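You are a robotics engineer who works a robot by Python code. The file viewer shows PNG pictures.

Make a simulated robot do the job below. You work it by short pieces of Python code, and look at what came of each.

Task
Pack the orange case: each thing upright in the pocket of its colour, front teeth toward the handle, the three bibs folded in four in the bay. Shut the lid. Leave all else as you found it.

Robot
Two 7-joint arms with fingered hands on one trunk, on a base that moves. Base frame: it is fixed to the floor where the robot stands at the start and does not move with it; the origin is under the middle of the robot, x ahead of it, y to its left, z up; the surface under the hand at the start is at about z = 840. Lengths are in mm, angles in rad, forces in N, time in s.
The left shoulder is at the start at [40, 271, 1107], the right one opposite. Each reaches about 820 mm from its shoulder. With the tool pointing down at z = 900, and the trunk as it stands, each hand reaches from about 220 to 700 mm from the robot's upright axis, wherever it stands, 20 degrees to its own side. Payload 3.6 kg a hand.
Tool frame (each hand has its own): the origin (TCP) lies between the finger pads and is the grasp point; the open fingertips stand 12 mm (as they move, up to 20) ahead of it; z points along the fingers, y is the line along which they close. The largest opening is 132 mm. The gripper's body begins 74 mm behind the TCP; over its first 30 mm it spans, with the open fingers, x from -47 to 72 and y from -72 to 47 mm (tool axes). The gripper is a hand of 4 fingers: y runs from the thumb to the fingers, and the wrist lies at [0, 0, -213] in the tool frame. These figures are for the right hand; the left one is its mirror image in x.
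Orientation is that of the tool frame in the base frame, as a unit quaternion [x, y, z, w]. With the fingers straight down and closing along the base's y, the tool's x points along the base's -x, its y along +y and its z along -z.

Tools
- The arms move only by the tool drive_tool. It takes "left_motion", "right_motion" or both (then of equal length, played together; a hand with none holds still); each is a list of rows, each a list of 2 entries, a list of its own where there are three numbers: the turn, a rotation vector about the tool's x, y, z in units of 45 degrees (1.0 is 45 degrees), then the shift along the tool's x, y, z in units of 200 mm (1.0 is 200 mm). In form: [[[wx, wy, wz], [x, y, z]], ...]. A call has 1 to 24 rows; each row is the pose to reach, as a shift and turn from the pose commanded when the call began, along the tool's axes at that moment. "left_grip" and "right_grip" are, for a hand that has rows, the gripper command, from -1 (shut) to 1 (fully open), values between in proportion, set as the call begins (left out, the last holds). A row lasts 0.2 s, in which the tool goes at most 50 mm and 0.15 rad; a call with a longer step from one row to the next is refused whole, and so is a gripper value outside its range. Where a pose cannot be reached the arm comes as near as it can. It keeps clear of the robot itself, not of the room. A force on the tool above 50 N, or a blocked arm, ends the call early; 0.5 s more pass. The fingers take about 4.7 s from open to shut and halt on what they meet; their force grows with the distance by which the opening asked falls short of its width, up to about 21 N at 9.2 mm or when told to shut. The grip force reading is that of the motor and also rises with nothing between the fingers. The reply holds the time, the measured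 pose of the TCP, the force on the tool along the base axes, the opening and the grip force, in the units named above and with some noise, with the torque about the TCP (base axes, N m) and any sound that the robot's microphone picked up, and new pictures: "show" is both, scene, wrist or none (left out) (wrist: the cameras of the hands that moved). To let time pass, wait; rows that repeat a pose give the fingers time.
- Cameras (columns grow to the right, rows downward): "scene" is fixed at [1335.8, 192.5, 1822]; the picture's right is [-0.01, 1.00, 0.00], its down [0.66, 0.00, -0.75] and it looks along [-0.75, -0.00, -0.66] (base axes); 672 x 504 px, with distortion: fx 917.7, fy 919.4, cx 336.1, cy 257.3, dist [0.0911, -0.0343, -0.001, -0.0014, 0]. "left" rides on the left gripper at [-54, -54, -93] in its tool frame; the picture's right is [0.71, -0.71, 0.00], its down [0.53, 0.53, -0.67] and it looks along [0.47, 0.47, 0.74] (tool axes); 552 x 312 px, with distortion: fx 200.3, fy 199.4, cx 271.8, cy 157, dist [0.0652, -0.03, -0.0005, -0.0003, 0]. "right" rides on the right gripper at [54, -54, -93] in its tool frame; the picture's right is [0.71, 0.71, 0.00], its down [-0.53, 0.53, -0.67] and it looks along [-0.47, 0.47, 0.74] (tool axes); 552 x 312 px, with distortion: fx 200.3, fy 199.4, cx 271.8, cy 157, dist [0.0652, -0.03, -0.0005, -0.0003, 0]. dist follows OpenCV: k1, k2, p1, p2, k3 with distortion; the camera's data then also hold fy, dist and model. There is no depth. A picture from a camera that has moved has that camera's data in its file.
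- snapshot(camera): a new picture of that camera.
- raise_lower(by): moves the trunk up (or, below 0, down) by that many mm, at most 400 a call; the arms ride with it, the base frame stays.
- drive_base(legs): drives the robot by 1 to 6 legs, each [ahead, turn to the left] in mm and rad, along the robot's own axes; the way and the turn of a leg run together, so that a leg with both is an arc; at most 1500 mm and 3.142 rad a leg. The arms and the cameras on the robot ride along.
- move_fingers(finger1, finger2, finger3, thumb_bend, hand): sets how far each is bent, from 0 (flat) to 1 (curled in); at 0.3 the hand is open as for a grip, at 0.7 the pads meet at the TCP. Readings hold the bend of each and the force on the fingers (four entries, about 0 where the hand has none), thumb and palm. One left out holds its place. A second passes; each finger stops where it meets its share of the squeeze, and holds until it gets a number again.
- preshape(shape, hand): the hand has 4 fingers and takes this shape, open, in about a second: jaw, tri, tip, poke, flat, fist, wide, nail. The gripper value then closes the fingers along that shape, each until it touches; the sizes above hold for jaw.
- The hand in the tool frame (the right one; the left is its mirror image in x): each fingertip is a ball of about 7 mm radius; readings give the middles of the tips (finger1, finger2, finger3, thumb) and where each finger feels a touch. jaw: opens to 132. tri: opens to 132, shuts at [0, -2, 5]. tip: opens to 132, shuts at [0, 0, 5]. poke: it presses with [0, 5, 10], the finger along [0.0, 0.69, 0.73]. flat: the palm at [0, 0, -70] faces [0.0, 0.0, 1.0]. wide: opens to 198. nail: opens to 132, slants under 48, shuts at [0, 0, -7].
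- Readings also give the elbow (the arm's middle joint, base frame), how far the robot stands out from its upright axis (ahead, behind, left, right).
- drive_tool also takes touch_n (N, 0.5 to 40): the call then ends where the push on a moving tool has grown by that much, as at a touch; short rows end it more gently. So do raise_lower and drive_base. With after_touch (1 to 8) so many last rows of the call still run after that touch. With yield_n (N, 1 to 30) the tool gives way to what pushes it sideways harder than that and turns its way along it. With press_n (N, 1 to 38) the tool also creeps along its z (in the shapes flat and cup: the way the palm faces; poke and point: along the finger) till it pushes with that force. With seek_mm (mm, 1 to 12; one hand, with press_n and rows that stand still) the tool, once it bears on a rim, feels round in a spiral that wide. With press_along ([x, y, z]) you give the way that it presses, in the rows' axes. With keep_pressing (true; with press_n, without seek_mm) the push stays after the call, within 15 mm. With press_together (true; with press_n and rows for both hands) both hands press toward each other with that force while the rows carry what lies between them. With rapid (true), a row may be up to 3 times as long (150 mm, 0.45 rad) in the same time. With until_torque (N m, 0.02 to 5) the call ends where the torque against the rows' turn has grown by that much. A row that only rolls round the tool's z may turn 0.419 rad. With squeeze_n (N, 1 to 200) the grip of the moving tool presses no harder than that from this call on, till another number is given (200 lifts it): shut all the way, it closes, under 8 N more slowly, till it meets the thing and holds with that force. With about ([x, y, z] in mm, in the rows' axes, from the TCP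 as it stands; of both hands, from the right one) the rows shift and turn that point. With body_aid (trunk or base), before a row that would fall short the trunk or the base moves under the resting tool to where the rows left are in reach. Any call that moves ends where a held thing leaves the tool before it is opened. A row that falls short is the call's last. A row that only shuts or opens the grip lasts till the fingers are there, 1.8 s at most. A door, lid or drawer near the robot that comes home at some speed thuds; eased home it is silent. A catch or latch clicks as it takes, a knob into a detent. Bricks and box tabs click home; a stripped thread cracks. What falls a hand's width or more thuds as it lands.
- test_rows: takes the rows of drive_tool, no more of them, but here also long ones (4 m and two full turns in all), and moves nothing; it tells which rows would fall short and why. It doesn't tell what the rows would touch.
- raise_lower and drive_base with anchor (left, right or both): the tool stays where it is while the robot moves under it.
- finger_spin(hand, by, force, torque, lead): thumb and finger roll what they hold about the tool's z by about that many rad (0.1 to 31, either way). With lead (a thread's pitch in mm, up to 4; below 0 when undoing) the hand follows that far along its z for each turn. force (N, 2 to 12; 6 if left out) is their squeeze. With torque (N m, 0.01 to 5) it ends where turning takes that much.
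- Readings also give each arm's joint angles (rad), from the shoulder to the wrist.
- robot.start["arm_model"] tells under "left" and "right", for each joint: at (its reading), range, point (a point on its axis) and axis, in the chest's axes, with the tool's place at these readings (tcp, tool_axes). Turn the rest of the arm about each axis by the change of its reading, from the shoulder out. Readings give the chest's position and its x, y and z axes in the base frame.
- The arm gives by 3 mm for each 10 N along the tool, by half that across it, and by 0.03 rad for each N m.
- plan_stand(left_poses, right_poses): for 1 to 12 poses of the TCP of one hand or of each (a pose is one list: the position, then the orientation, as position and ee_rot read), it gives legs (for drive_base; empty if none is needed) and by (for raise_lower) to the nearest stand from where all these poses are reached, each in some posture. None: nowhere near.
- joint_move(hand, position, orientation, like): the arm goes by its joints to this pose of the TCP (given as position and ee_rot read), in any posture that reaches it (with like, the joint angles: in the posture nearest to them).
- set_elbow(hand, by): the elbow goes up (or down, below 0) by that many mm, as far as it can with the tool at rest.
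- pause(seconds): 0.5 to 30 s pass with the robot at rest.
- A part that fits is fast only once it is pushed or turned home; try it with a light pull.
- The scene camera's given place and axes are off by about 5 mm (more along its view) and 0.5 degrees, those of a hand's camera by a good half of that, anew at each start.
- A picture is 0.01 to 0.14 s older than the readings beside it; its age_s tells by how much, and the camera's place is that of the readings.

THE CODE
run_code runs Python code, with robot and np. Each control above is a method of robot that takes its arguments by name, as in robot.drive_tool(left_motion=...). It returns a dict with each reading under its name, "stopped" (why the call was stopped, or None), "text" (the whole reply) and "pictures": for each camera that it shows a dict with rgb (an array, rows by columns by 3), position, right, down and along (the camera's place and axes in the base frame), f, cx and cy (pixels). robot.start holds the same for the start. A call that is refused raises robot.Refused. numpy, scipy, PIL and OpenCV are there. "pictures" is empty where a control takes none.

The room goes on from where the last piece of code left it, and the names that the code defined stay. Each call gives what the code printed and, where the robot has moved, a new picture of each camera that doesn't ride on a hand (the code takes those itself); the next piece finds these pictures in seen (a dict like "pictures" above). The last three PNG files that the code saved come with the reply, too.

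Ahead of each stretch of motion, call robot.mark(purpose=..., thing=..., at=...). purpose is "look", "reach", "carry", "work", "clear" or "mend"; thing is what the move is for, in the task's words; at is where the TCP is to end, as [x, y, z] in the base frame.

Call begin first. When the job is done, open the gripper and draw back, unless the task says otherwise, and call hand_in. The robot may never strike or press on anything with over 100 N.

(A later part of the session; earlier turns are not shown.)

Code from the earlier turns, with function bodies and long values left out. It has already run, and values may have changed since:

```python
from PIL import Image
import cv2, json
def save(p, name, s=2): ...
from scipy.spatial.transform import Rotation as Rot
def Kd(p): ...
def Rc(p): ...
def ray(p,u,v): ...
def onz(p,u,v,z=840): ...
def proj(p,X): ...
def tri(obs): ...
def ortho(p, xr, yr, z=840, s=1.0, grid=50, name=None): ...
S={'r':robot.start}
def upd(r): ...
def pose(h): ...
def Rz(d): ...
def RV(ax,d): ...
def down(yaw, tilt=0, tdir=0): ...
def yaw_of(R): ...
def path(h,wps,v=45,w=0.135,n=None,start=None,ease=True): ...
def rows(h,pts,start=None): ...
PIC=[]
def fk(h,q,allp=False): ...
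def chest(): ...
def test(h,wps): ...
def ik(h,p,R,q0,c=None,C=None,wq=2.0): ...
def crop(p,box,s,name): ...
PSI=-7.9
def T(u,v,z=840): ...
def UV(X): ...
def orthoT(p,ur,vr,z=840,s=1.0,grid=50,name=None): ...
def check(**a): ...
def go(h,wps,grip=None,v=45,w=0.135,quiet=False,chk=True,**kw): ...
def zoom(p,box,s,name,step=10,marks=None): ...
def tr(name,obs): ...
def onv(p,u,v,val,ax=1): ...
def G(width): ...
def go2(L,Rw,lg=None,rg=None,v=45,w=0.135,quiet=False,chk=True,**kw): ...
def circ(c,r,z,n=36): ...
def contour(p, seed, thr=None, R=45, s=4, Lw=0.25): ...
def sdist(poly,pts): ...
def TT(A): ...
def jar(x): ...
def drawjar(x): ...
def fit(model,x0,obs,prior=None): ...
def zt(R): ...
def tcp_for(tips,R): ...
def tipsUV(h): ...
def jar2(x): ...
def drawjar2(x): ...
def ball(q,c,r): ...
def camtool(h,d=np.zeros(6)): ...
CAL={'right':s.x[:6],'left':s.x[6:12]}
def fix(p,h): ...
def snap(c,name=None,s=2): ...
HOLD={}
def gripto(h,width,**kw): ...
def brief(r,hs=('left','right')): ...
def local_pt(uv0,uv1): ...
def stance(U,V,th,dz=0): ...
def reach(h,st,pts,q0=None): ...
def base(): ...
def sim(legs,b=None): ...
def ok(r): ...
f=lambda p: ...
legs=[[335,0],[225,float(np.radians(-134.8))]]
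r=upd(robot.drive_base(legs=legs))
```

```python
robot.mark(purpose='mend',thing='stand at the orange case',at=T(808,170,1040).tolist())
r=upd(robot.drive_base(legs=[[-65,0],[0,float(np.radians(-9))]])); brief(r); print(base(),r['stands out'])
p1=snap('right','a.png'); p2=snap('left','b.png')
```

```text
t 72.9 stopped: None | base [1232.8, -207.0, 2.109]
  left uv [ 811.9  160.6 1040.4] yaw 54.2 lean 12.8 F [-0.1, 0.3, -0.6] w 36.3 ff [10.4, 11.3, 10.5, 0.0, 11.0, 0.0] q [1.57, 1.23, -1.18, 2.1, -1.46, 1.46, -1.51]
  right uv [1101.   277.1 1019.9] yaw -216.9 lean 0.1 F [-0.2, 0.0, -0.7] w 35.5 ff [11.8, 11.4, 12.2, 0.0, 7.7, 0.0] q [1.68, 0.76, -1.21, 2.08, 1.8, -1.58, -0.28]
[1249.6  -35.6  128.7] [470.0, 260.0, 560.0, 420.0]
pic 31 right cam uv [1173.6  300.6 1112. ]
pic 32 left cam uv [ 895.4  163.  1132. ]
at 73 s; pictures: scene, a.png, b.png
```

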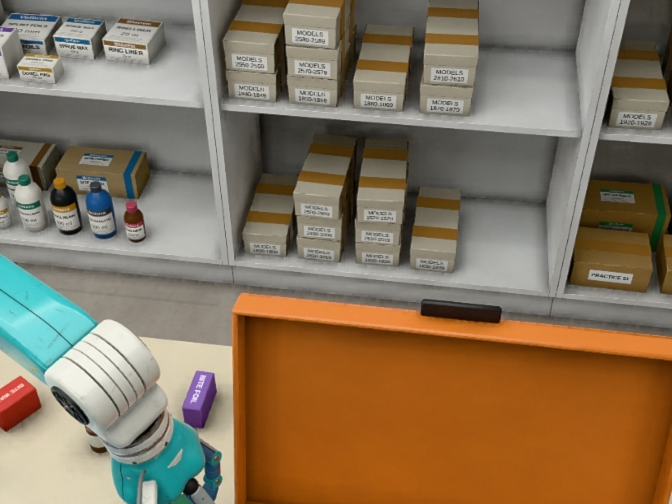

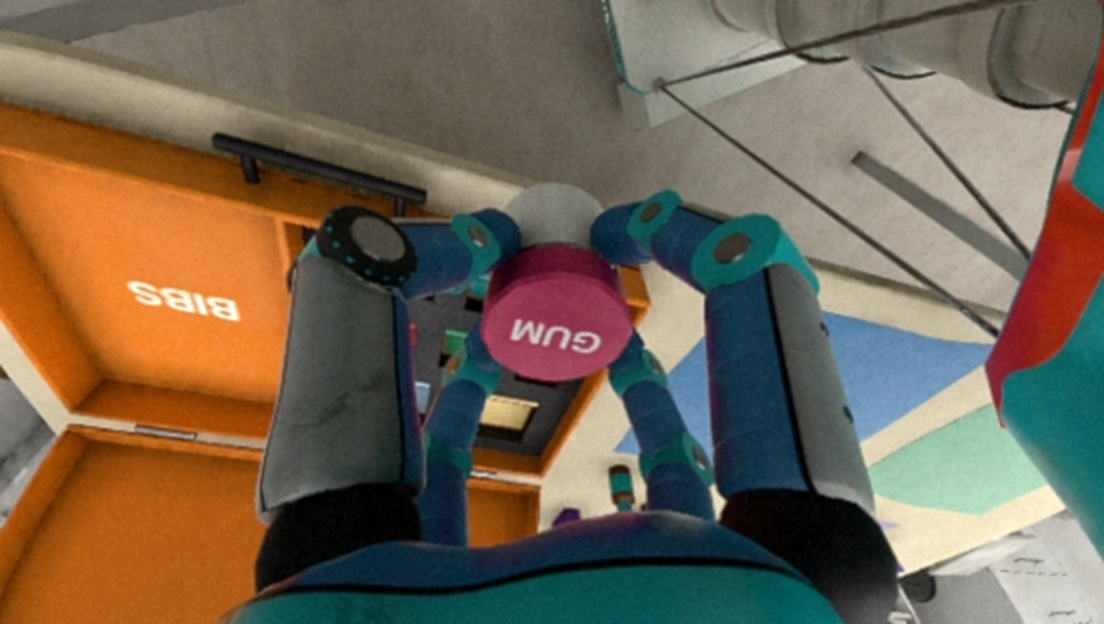

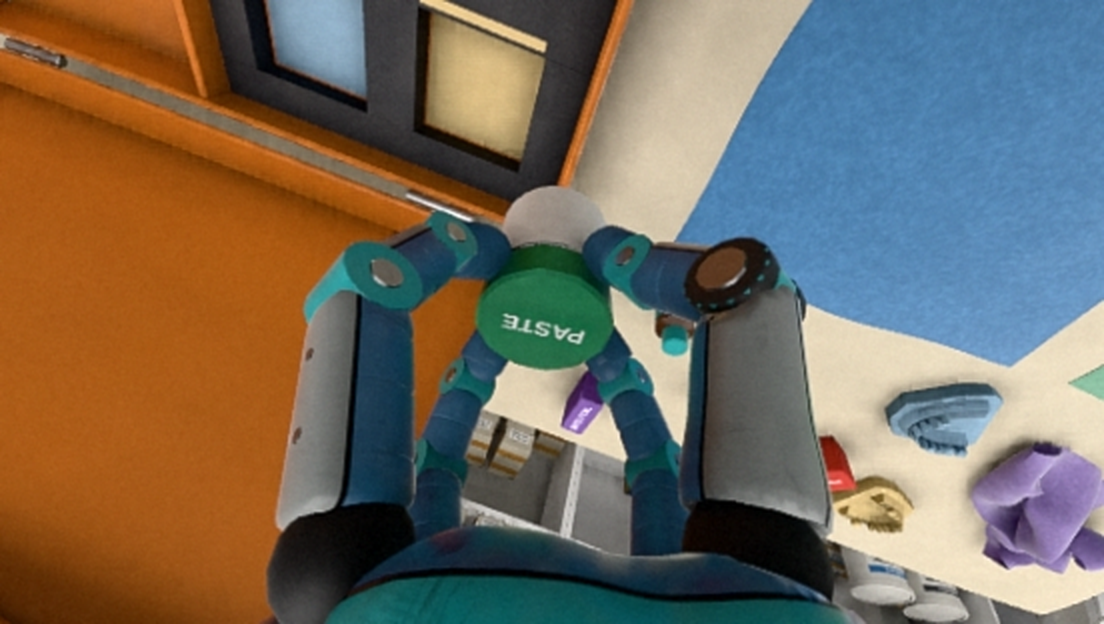

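```python
a=zoom(PIC[30],(225,0,320,85),6,None); b=zoom(PIC[32],(195,0,320,100),6,None)
Image.fromarray(np.hstack([np.pad(a,((0,90),(0,0),(0,0))),b])).save('a.png')
orthoT(PIC[5],(720,1030),(150,640),z=862,s=3,grid=20,name='b.png');
```

```text
at 73 s; pictures: a.png, b.png
```

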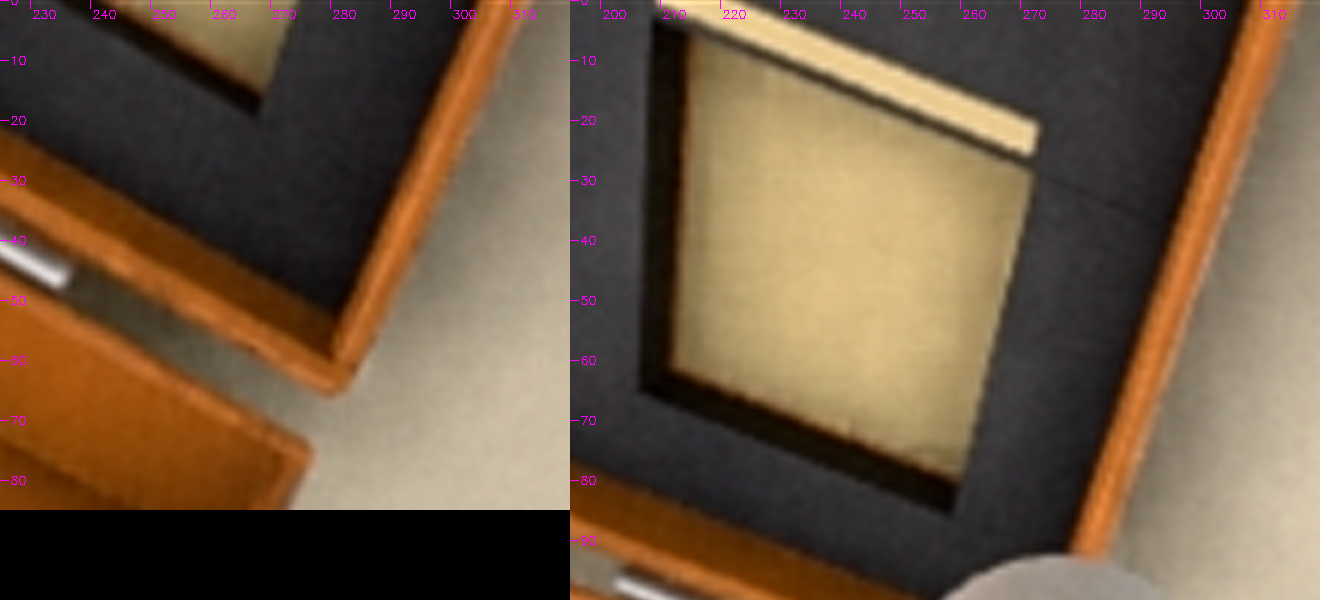

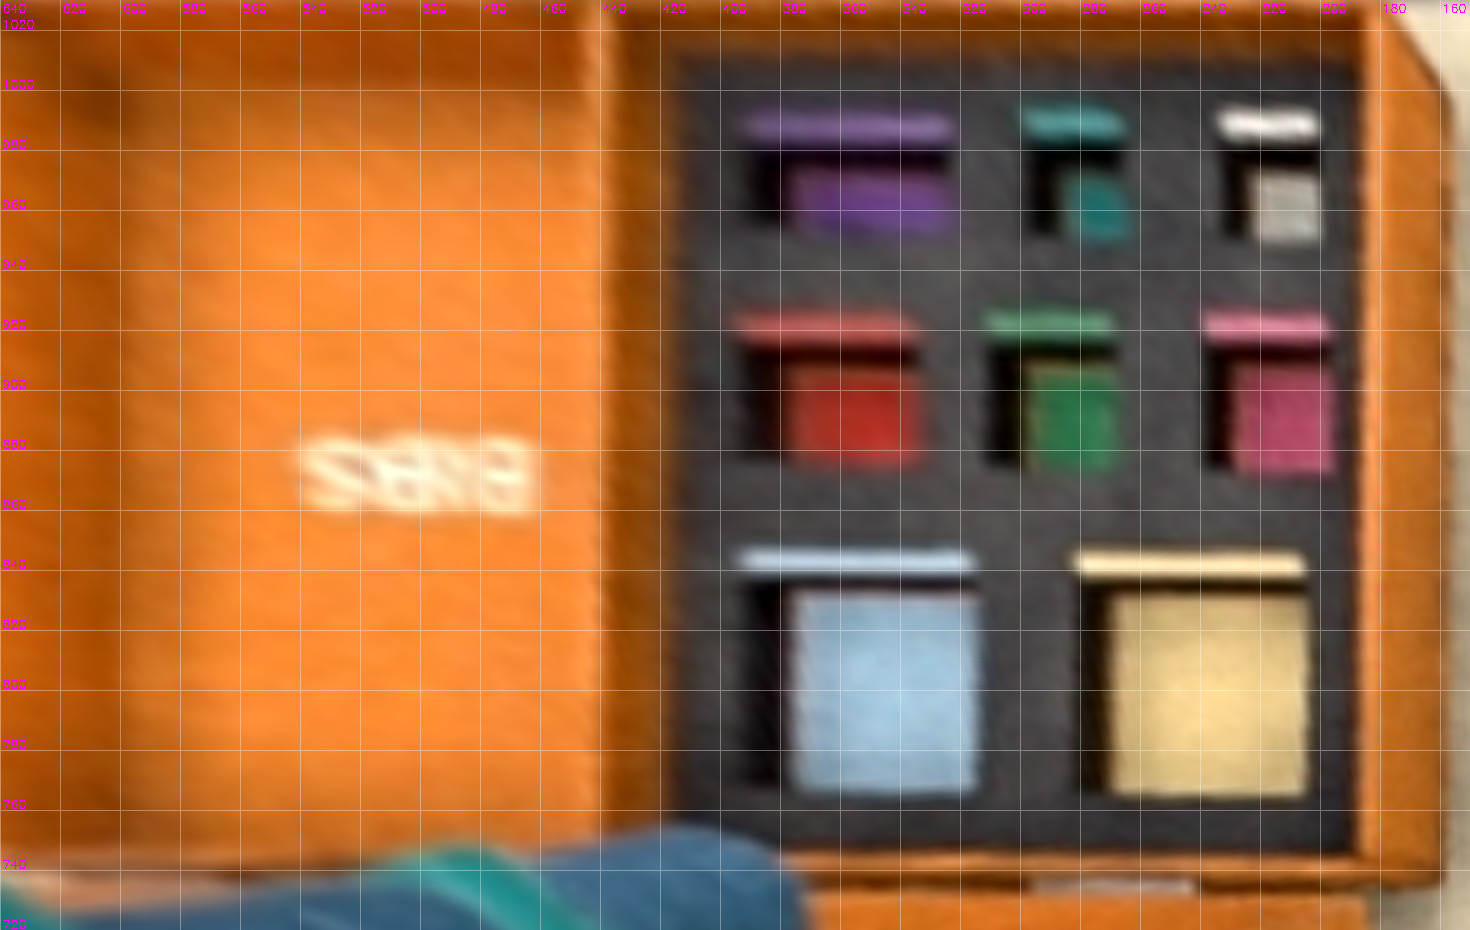

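```python
tr('yellow pocket corner top',[(30,268,19.5),(32,258.3,85.7)])
tr('hinge end',[(30,236,46.5),(32,236,109.5)])
q=camtool('right',CAL['right'])
def onplane(q,u,v,ax,val):
    r=ray(q,u,v); o=q['position']; return o+r*(val-o[ax])/r[ax]
for n,uv in [('distal disc w35',(326,106)),('knuckle w35',(366,124)),('distal w66',(356.5,85.5)),('knuckle w66',(403,110)),('distal w132',(407,52)),('knuckle w132',(416,107)),('distal w0',(297,128)),('knuckle w0',(327,145))]:
    print(n,onplane(q,*uv,1,-9))
for z in (858,862,866): print(z,[UV(onz(PIC[32],*uv,z))[:2] for uv in [(258.3,85.7),(206.5,64.5),(272,28.3),(209,2)]])
print('floor corner',[UV(onz(PIC[32],211.5,61.5,z)) for z in (843,846,849)])
print('rim corner',[UV(onz(PIC[30],281,66,z)) for z in (875,880,885,890)],'foam corner',UV(onz(PIC[30],280.5,54,862)))
zoom(PIC[29],(100,0,380,130),5,'a.png');
```

```text
yellow pocket corner top xyz [774.1  98.  847.7] uv [753.3 203.4 847.7] [array([-5.3, -3.5]), array([4.5, 1.7])]
hinge end xyz [738.4 124.4 869.1] uv [714.3 224.7 869.1] [array([-5.3, -3. ]), array([4.4, 1.3])]
distal disc w35 [ 38.5  -9.  -12. ]
knuckle w35 [ 47.8  -9.  -37.1]
distal w66 [ 52.3  -9.  -14. ]
knuckle w66 [ 57.5  -9.  -40.7]
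distal w132 [ 69.9  -9.  -16.8]
knuckle w132 [ 60.1  -9.  -42.4]
distal w0 [ 22.1  -9.  -11.7]
knuckle w0 [ 33.5  -9.  -35.1]
858 [array([758.3, 208.9]), array([759. , 287.1]), array([831.2, 209.2]), array([831.3, 287.1])]
862 [array([760.3, 208.2]), array([761. , 285.2]), array([832.1, 208.5]), array([832.2, 285.3])]
866 [array([762.3, 207.5]), array([763. , 283.4]), array([833. , 207.9]), array([833.2, 283.5])]
floor corner [array([758.8, 286.5, 843. ]), array([760.2, 285.2, 846. ]), array([761.6, 283.9, 849. ])]
rim corner [array([725. , 157.9, 875. ]), array([726.8, 157.8, 880. ]), array([728.7, 157.7, 885. ]), array([730.6, 157.5, 890. ])] foam corner [732.2 165.2 862. ]
at 73 s; pictures: a.png
```

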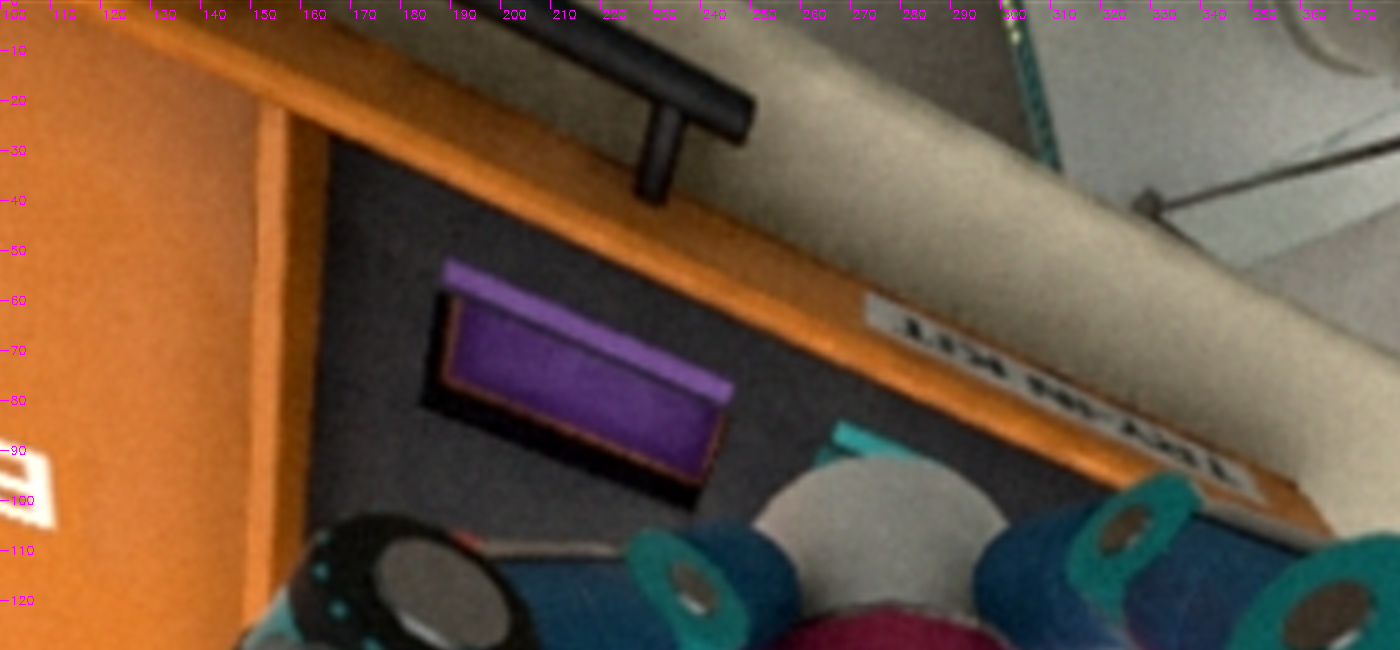

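```python
def snapedge(p,pts,nrm,R=3.0):
    im=cv2.cvtColor(cv2.GaussianBlur(p['rgb'],(0,0),0.7).astype(np.float32)/255,cv2.COLOR_RGB2Lab); t=np.arange(-R,R+.01,.1); out=[];st=[]
    for a,n in zip(pts,nrm):
        tg=np.array([-n[1],n[0]]); v=0
        for o in (-1,0,1):
            q=(a+o*tg+np.outer(t,n)).astype(np.float32); v=v+cv2.remap(im,q[None,:,0].copy(),q[None,:,1].copy(),cv2.INTER_CUBIC)[0]/3
        g=np.linalg.norm(v[6:]-v[:-6],axis=1); i=np.argmax(g); out.append(a+t[i+3]*n); st.append(g[i])
    return np.array(out),np.array(st)
def toolpic(p):
    q=camtool(p['cam'],CAL[p['cam']]); q['rgb']=p['rgb']; return q
def heldcyl(p,seed,dims,x0,c0,thr=None,arc=35):
    r,hc,rb,H=dims; q=toolpic(p)
    def model(x):
        R=Rot.from_rotvec(np.radians([x[0],x[1],0])); c=np.array([c0[0]+x[3],c0[1]+x[4],5.])
        f=lambda rr,z: c+R.apply(circ((0,0),rr,z))
        return {'cap':np.vstack([f(r,x[2]-H),f(r,x[2]-H+hc)]),'body':np.vstack([f(rb,x[2]),f(rb,x[2]-15)]),'draw':[f(r,x[2]-H),f(r,x[2]-H+hc),f(rb,x[2])],'bottom':c+R.apply([0,0,x[2]]),'up':-R.apply([0,0,1])}
    cp=contour(q,seed,thr,R=60); x=np.array(list(x0)+[0,0],float)
    for it in range(2):
        m=model(x); uv=proj(q,m['draw'][2])[:-1]; c=uv.mean(0); n=(uv-c)/np.linalg.norm(uv-c,axis=1)[:,None]; k=n[:,1]<-np.cos(np.radians(arc+15))
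        e,s=snapedge(q,uv[k],n[k],4.0); d=sdist(proj(q,m['cap']),cp)
        x=fit(model,x,[(q,cp[d>-(5 if it==0 else 1.5)],'cap'),(q,e,'body')],[20,20,20,.5,.5])
    m=model(x); return m,zoom(q,(215,70,335,205),5,None,marks=m['draw'])
def tilt_of(up): return np.degrees([np.arcsin(up[1]),-np.arcsin(up[0])])
print(HOLD)
mg,a=heldcyl(PIC[32],(272,145),(19.7,13,20.1,50.3),list(tilt_of(HOLD['green_up']))+[38],np.mean(S['r']['left_fingertips'],0))
mp,b=heldcyl(PIC[31],(278,150),(19.7,13,20.1,50.3),[0,0,30],np.mean(S['r']['right_fingertips'],0))
print(mg['bottom'],mg['up']*100,mp['bottom'],mp['up']*100)
Image.fromarray(np.hstack([a,b])).save('a.png')
```

```text
{'green': array([ 5.4, -7.3, 42. ]), 'green_up': array([-0.2,  0.2, -1. ]), 'pink': array([-0.2,  0.3, 35.5]), 'pink_up': array([-0., -0., -1.])}
fit [ 4.5  2.6 38.3 -0.1  0.2] rms px [1.45, 0.52]
fit [ 3.8  2.2 38.3 -0.3  0.1] rms px [0.44, 0.22]
fit [ 0.6  0.3 29.   0.2 -0.1] rms px [0.77, 0.12]
fit [ 0.5  0.2 28.9  0.3 -0.3] rms px [0.58, 0.18]
[ 1.  -2.8 43.1] [ -3.9   6.7 -99.7] [ 0.4 -0.2 33.9] [  -0.4    0.8 -100. ]
at 73 s; pictures: a.png
```

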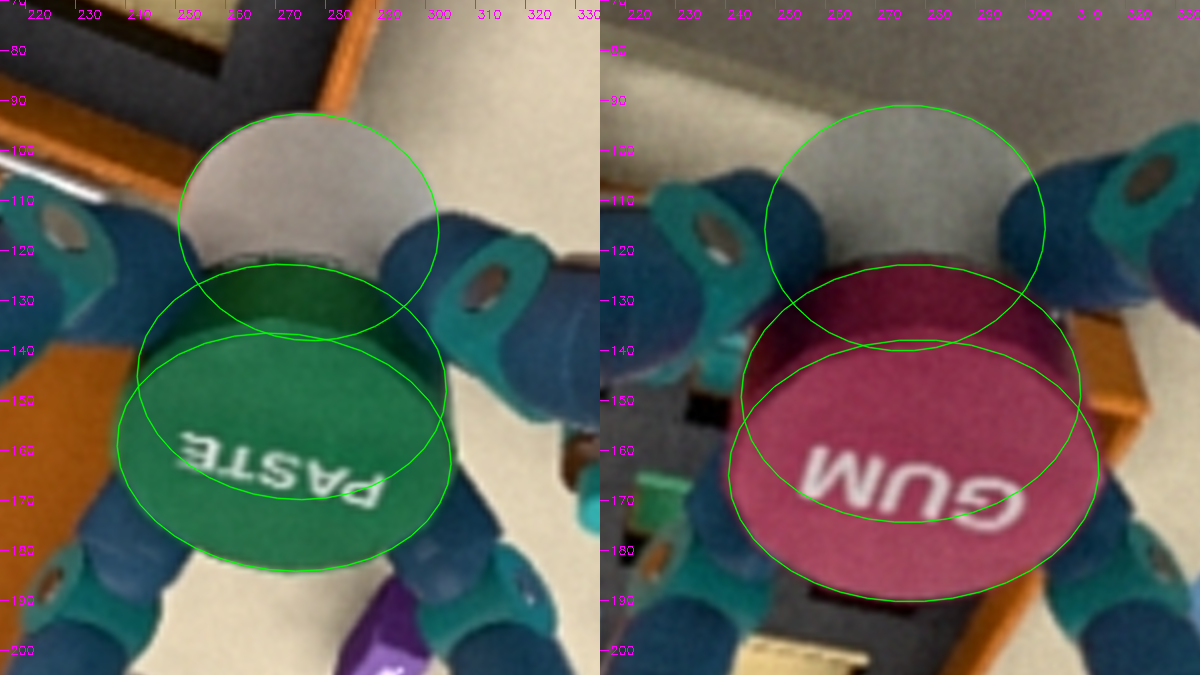

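```python
def upright(up,yaw):
    A,_=Rot.align_vectors([[0,0,-1.]],[up]); return down(yaw)*A
def tcp_at(X,off,R): return np.array(X,float)-R.apply(off)
HOLD.update(green=mg['bottom'],green_up=mg['up'],pink=mp['bottom'],pink_up=mp['up'])
Rg=upright(HOLD['green_up'],45+PSI)
robot.mark(purpose='carry',thing='green jar',at=tcp_at(T(892,291,846),HOLD['green'],Rg).tolist())
r=ok(go('left',[(tcp_at(T(880,270,985),HOLD['green'],Rg),Rg),(tcp_at(T(892,291,960),HOLD['green'],Rg),Rg)],v=30))
pa=snap('left','a.png')
orthoT(pa,(740,1000),(170,430),z=862,s=4,grid=20,name='b.png');
```

```text
t 74.6 stopped: None | base [1232.8, -207.0, 2.109]
  left uv [ 891.5  290.3 1003.4] yaw 37.2 lean 4.6 F [0.2, 0.8, -0.2] w 36.3 ff [11.0, 11.0, 10.8, 0.0, 10.8, 0.0] q [1.65, 0.66, -1.27, 1.59, -1.48, 1.54, -1.76]
pic 33 left cam uv [ 974.6  282.4 1095. ]
at 75 s; pictures: scene, a.png, b.png
```

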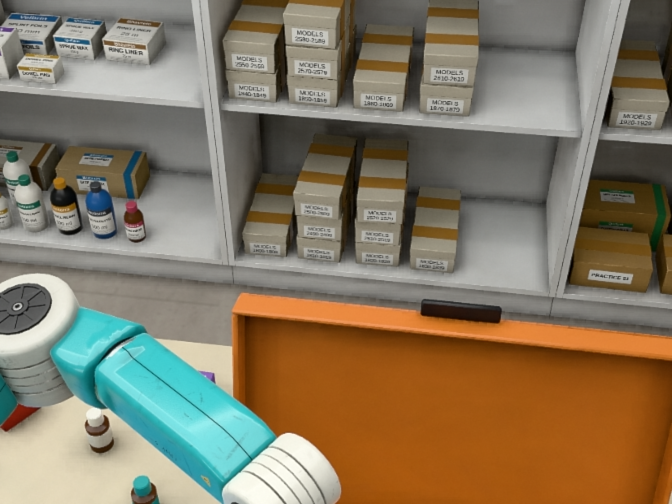

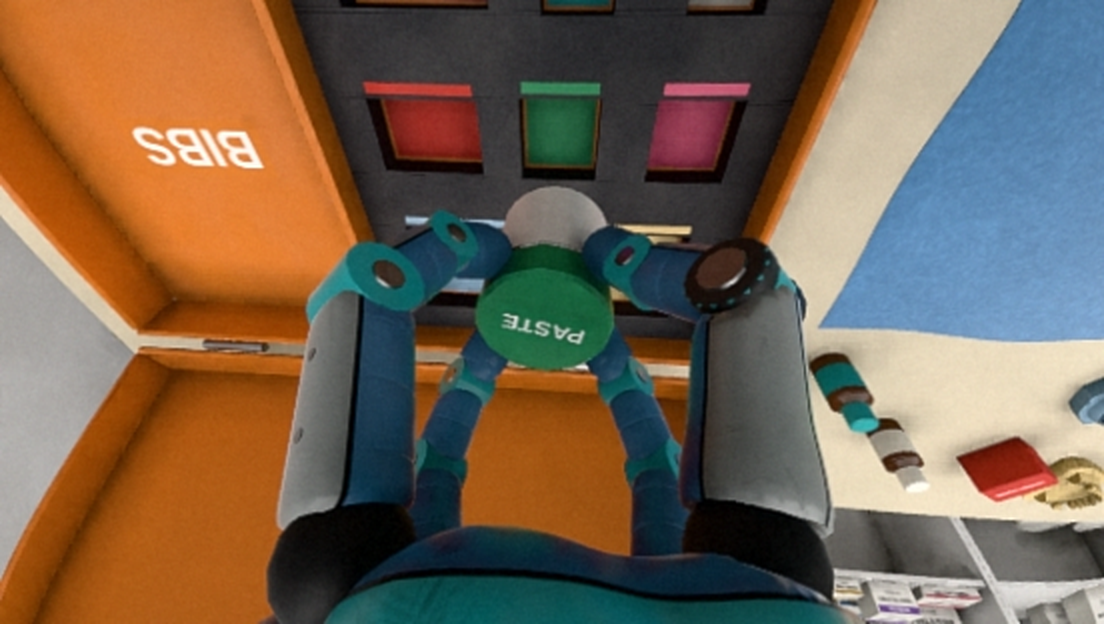

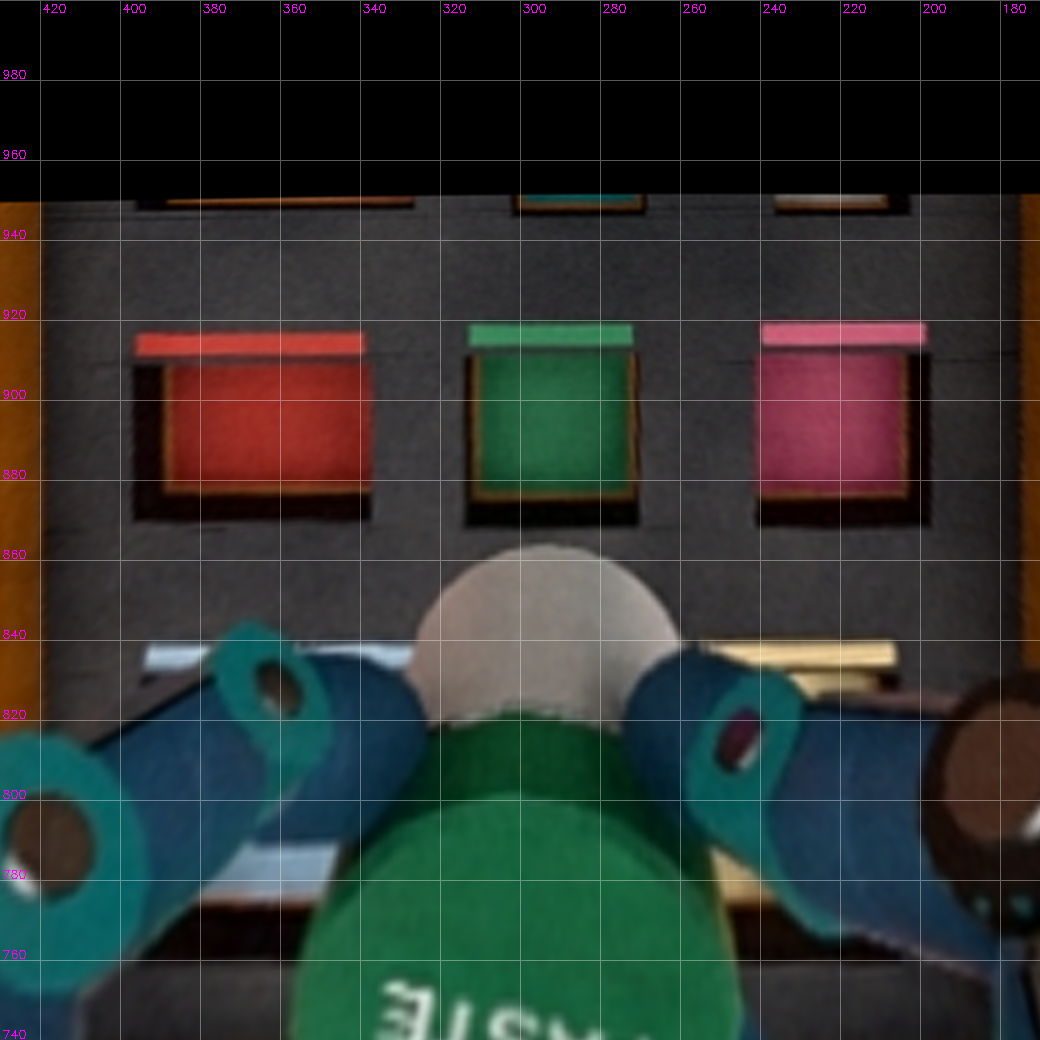

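```python
r=ok(go('left',[(tcp_at(T(890,292,900),HOLD['green'],Rg),Rg,30),(tcp_at(T(890,292,874),HOLD['green'],Rg),Rg,13)]))
pb=snap('left')
def overlayT(p,ur,vr,z,s,polys,name=None,grid=10):
    im=orthoT(p,ur,vr,z,s,grid)
    for q in polys:
        q=np.array(q); uv=np.stack([(vr[1]-q[:,1])*s,(ur[1]-q[:,0])*s],1); cv2.polylines(im,[np.round(uv*16).astype(np.int32)],True,(0,255,0),1,cv2.LINE_AA,4)
    if name: Image.fromarray(im).save(name)
    return im
def heldat(p,off): return UV(p['tool'][0]+p['tool'][1].apply(off))
mg,a=heldcyl(pb,(272,145),(19.7,13,20.1,50.3),[3.8,2.2,38.3],np.mean(S['r']['left_fingertips'],0))
c=heldat(pb,mg['bottom']); print(c, UV(pb['tool'][1].apply(mg['up']))*100)
overlayT(pb,(860,930),(190,400),862,6,[circ(c,20,0)],'b.png');
```

```text
t 76.9 stopped: None | base [1232.8, -207.0, 2.109]
  left uv [887.7 290.9 917.1] yaw 37.2 lean 4.8 F [0.0, 0.7, -0.3] w 36.3 ff [11.0, 11.1, 10.7, 0.0, 10.7, 0.0] q [1.52, 0.62, -1.36, 1.6, -1.62, 1.42, -1.75]
pic 34 left cam uv [ 971.9  283.1 1008.2]
fit [ 4.4  2.6 38.1 -0.1  0.2] rms px [1.34, 0.11]
fit [ 4.3  3.1 38.1 -0.3  0.1] rms px [0.56, 0.16]
[886.8 289.  874.8] [  1.2   1.5 100. ]
at 77 s; pictures: scene, b.png
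```

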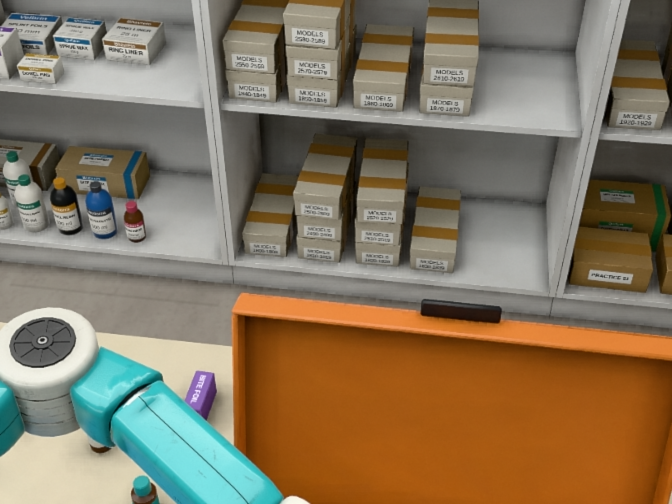

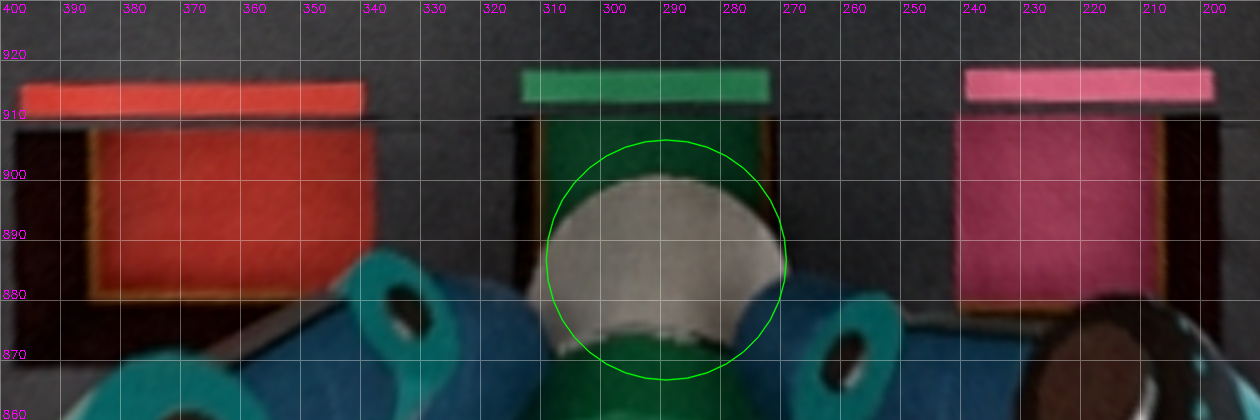

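```python
ZF=865; ZP=848
def dT(du,dv,dz): return T(du,dv,dz)
def rel(h,ds,**kw):
    p,R=pose(h); return go(h,[(p+dT(*d[:3]),R)+tuple(d[3:]) for d in ds],**kw)
r=rel('left',[(3.4,3,-4,3),(3.4,3,-31,5)],touch_n=3)
pc=snap('left','a.png'); print(heldat(pc,mg['bottom']))
```

```text
t 79.2 stopped: stopped in row 8 (left hand): the force on the tool changed by as much as was asked; the commanded pose now lies on the row's line, as far along as the tool got | base [1232.8, -206.9, 2.109]
  left uv [891.6 294.  890.3] yaw 37.2 lean 4.8 F [0.4, 0.6, -0.9] w 36.3 ff [11.9, 10.8, 10.7, 0.0, 10.9, 0.0] q [1.48, 0.59, -1.39, 1.57, -1.66, 1.38, -1.74]
pic 35 left cam uv [975.7 286.1 981.2]
[890.6 292.2 847.8]
at 79 s; pictures: scene, a.png
```

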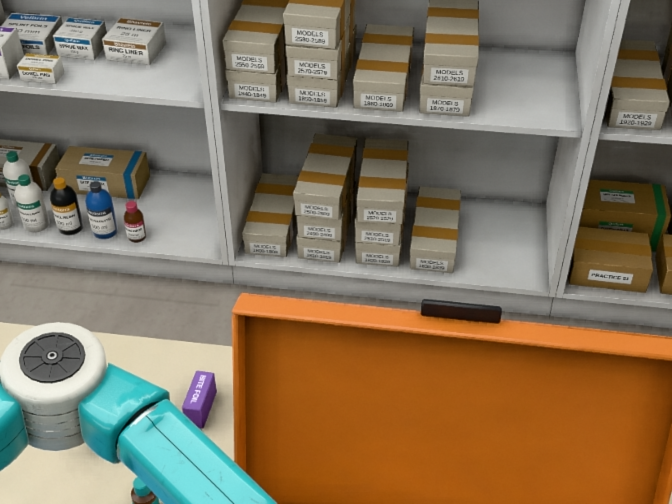

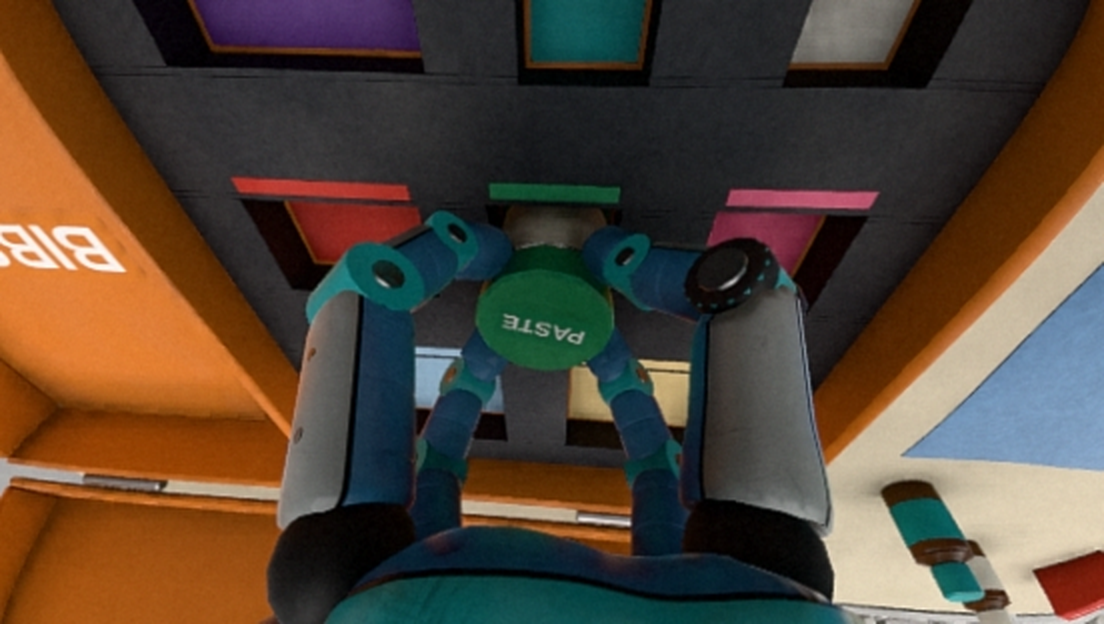

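```python
robot.mark(purpose='clear',thing='green jar',at=T(891,294,960).tolist())
r=gripto('left',56)
a=orthoT(PIC[3],(470,740),(-340,-110),z=855,s=3.5,grid=20); b=orthoT(PIC[4],(470,740),(-340,-110),z=855,s=3.5,grid=20)
Image.fromarray(np.hstack([a,b])).save('a.png')
Image.fromarray(np.hstack([zoom(PIC[30],(400,165,520,270),6,None),zoom(PIC[32],(400,175,520,280),6,None)])).save('b.png')
```

```text
t 80.7 stopped: None | base [1232.8, -206.9, 2.109]
  left uv [891.6 294.1 890.4] yaw 37.2 lean 4.8 F [0.3, 0.4, -0.3] w 55.9 ff [0.1, 0.0, 0.0, 0.1, 0.0, 0.0] q [1.48, 0.59, -1.39, 1.57, -1.66, 1.38, -1.74]
at 81 s; pictures: scene, a.png, b.png
```

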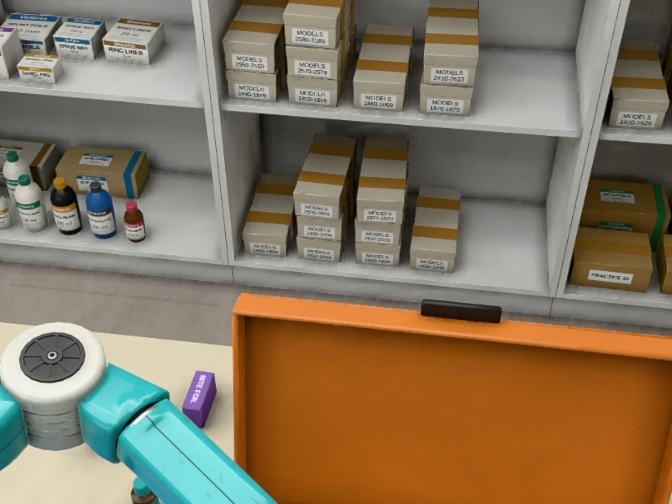

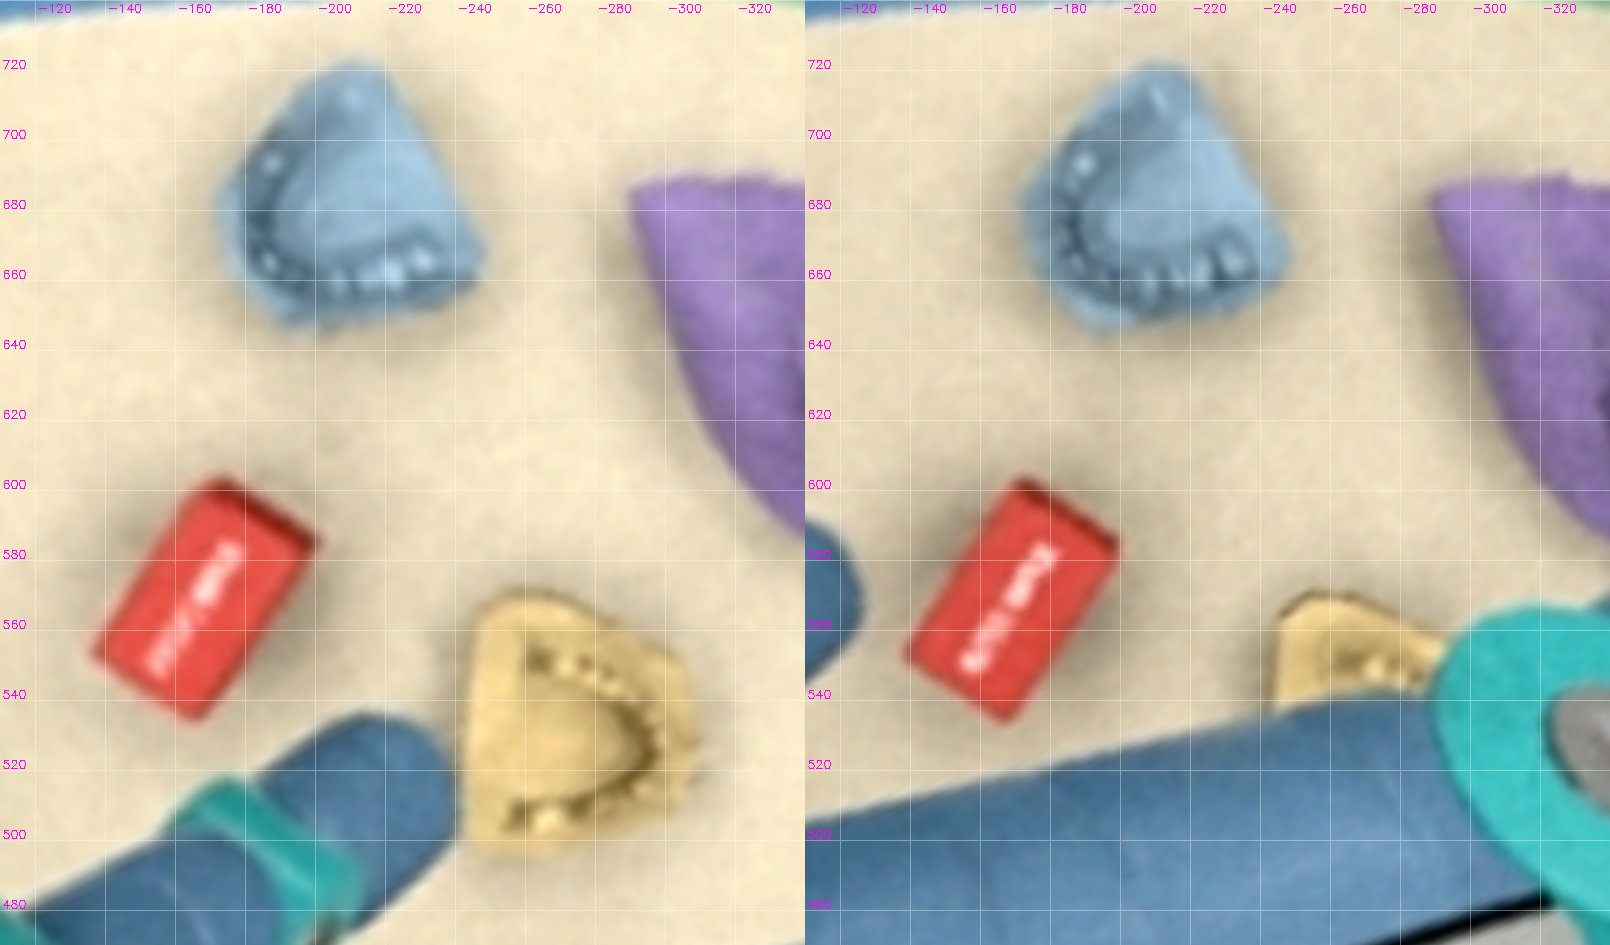

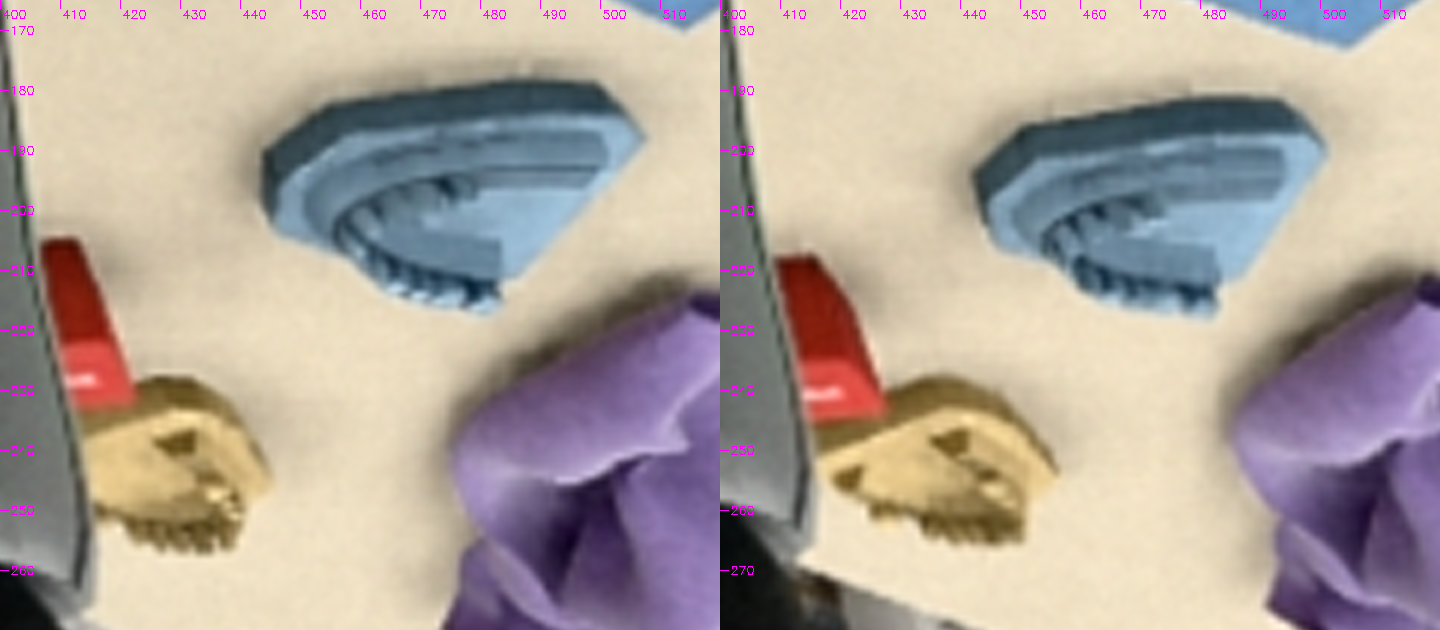

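```python
def go2(L,Rw,lg=None,rg=None,v=45,w=0.135,quiet=False,chk=True,dl=0,dr=0,stretch=True,**kw):
    nl=len(path('left',L,v,w)); nr=len(path('right',Rw,v,w)); N=max(nl+dl,nr+dr)
    pl=[pose('left')]*dl+path('left',L,v,w,n=N-dl if stretch else nl); pr=[pose('right')]*dr+path('right',Rw,v,w,n=N-dr if stretch else nr)
    pl+=[pl[-1]]*(N-len(pl)); pr+=[pr[-1]]*(N-len(pr))
    if chk:
        idx=np.unique(np.linspace(0,N-1,min(24,N)).round().astype(int))
        check(left_motion=rows('left',[pl[i] for i in idx]),right_motion=rows('right',[pr[i] for i in idx]))
    for ch in np.array_split(np.arange(N),int(np.ceil(N/24))):
        a=dict(left_motion=rows('left',[pl[i] for i in ch]),right_motion=rows('right',[pr[i] for i in ch]))
        if lg is not None: a['left_grip']=lg
        if rg is not None: a['right_grip']=rg
        r=upd(robot.drive_tool(**a,**kw))
        if r['stopped']: break
    if not quiet: brief(r)
    return r
Rp=upright(HOLD['pink_up'],135+PSI)
pL,RL=pose('left')
robot.mark(purpose='carry',thing='pink jar',at=tcp_at(T(890,219,ZP),HOLD['pink'],Rp).tolist())
r=ok(go2([(pL+[0,0,60],RL,25),(T(860,200,985),down(60)),(T(690,-200,975),down(157))],[(tcp_at(T(890,219,960),HOLD['pink'],Rp),Rp)],lg=G(90),dr=7))
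pa=snap('left','a.png'); pb=snap('right')
c=heldat(pb,HOLD['pink']); print(c)
overlayT(pb,(850,950),(160,340),ZF,6,[circ(c,20,0)],'b.png');
```

```text
t 85.5 stopped: None | base [1232.8, -207.0, 2.109]
  left uv [ 690.3 -199.1  976.7] yaw -203.2 lean 0.4 F [0.1, 0.3, -0.2] w 87.7 ff [0.1, 0.1, 0.0, 0.1, 0.0, 0.0] q [1.21, 2.32, -1.46, 2.24, -1.27, 1.23, -0.8]
  right uv [890.5 218.7 993.9] yaw -232.9 lean 0.7 F [0.0, -0.1, -0.4] w 35.5 ff [11.7, 11.4, 12.1, 0.0, 7.5, 0.0] q [1.83, 0.08, -1.31, 1.09, 1.73, -1.56, -0.31]
pic 36 left cam uv [ 647.1 -129.1 1069.6]
pic 37 right cam uv [ 967.6  222.2 1085.4]
[890.9 218.6 959.4]
at 86 s; pictures: scene, a.png, b.png
```

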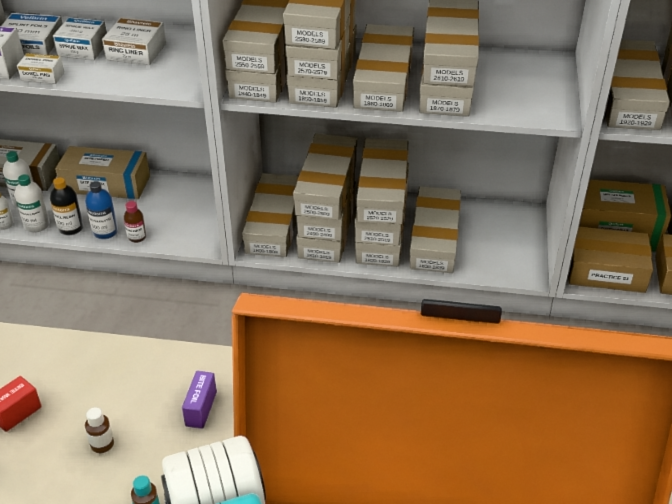

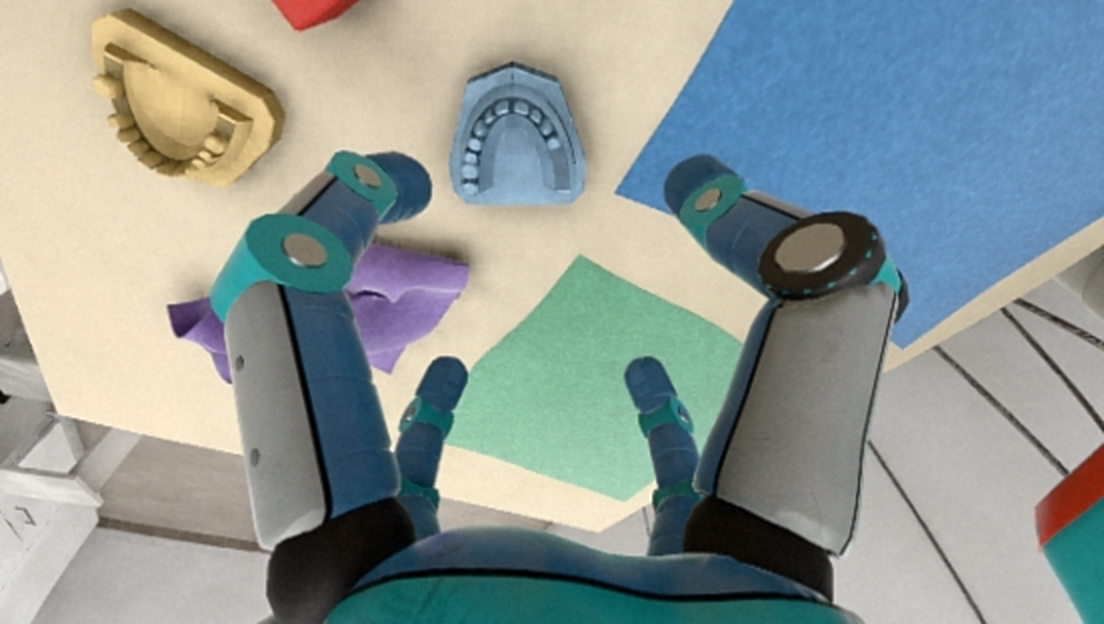

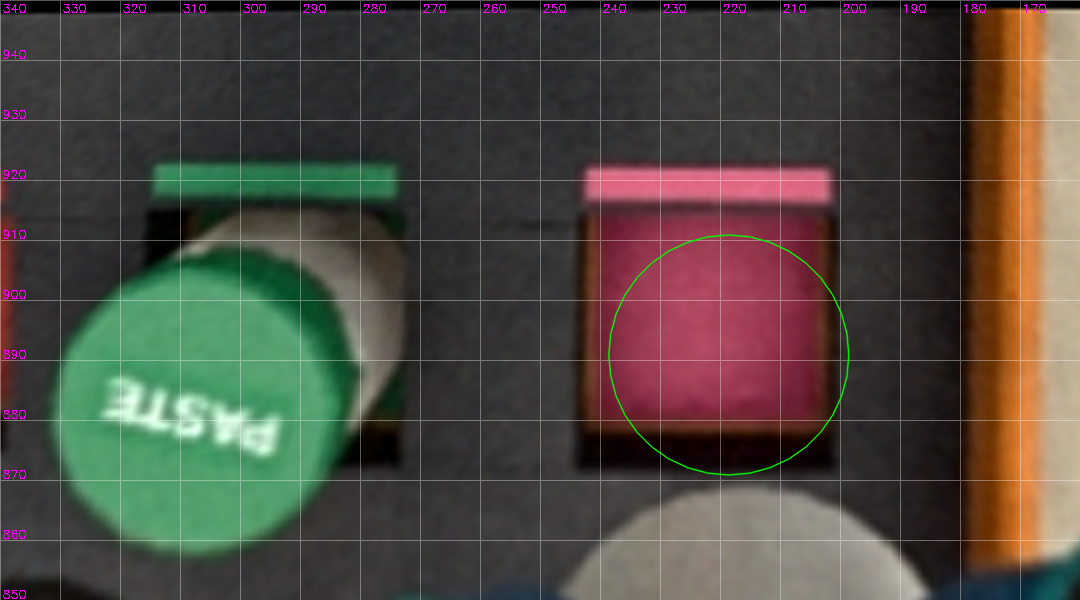

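```python
r=ok(rel('right',[(2.2,3.7,-60,30),(2.2,3.7,-86,13)]))
pb=snap('right')
mp,a=heldcyl(pb,(278,150),(19.7,13,20.1,50.3),[0.5,0.2,29],np.mean(S['r']['right_fingertips'],0))
c=heldat(pb,mp['bottom']); print(c)
overlayT(pb,(850,950),(160,340),ZF,6,[circ(c,20,0)],'b.png');
a=zoom(PIC[36],(210,20,310,115),8,None); b=zoom(PIC[36],(40,0,150,95),8,None)
Image.fromarray(np.hstack([a,b])).save('a.png')
```

```text
t 87.0 stopped: None | base [1232.8, -206.9, 2.109]
  right uv [892.3 222.1 907.7] yaw -232.9 lean 0.7 F [-0.3, -0.1, -0.6] w 35.5 ff [11.9, 11.3, 12.2, 0.1, 7.5, 0.1] q [1.68, 0.04, -1.39, 1.1, 1.62, -1.44, -0.3]
pic 38 right cam uv [969.3 225.3 999.1]
fit [ 0.9  0.3 29.4  0.1  0.1] rms px [0.98, 0.13]
fit [ 0.7  0.2 29.4  0.1  0. ] rms px [0.66, 0.08]
[892.5 221.6 872.5]
at 87 s; pictures: scene, b.png, a.png
```

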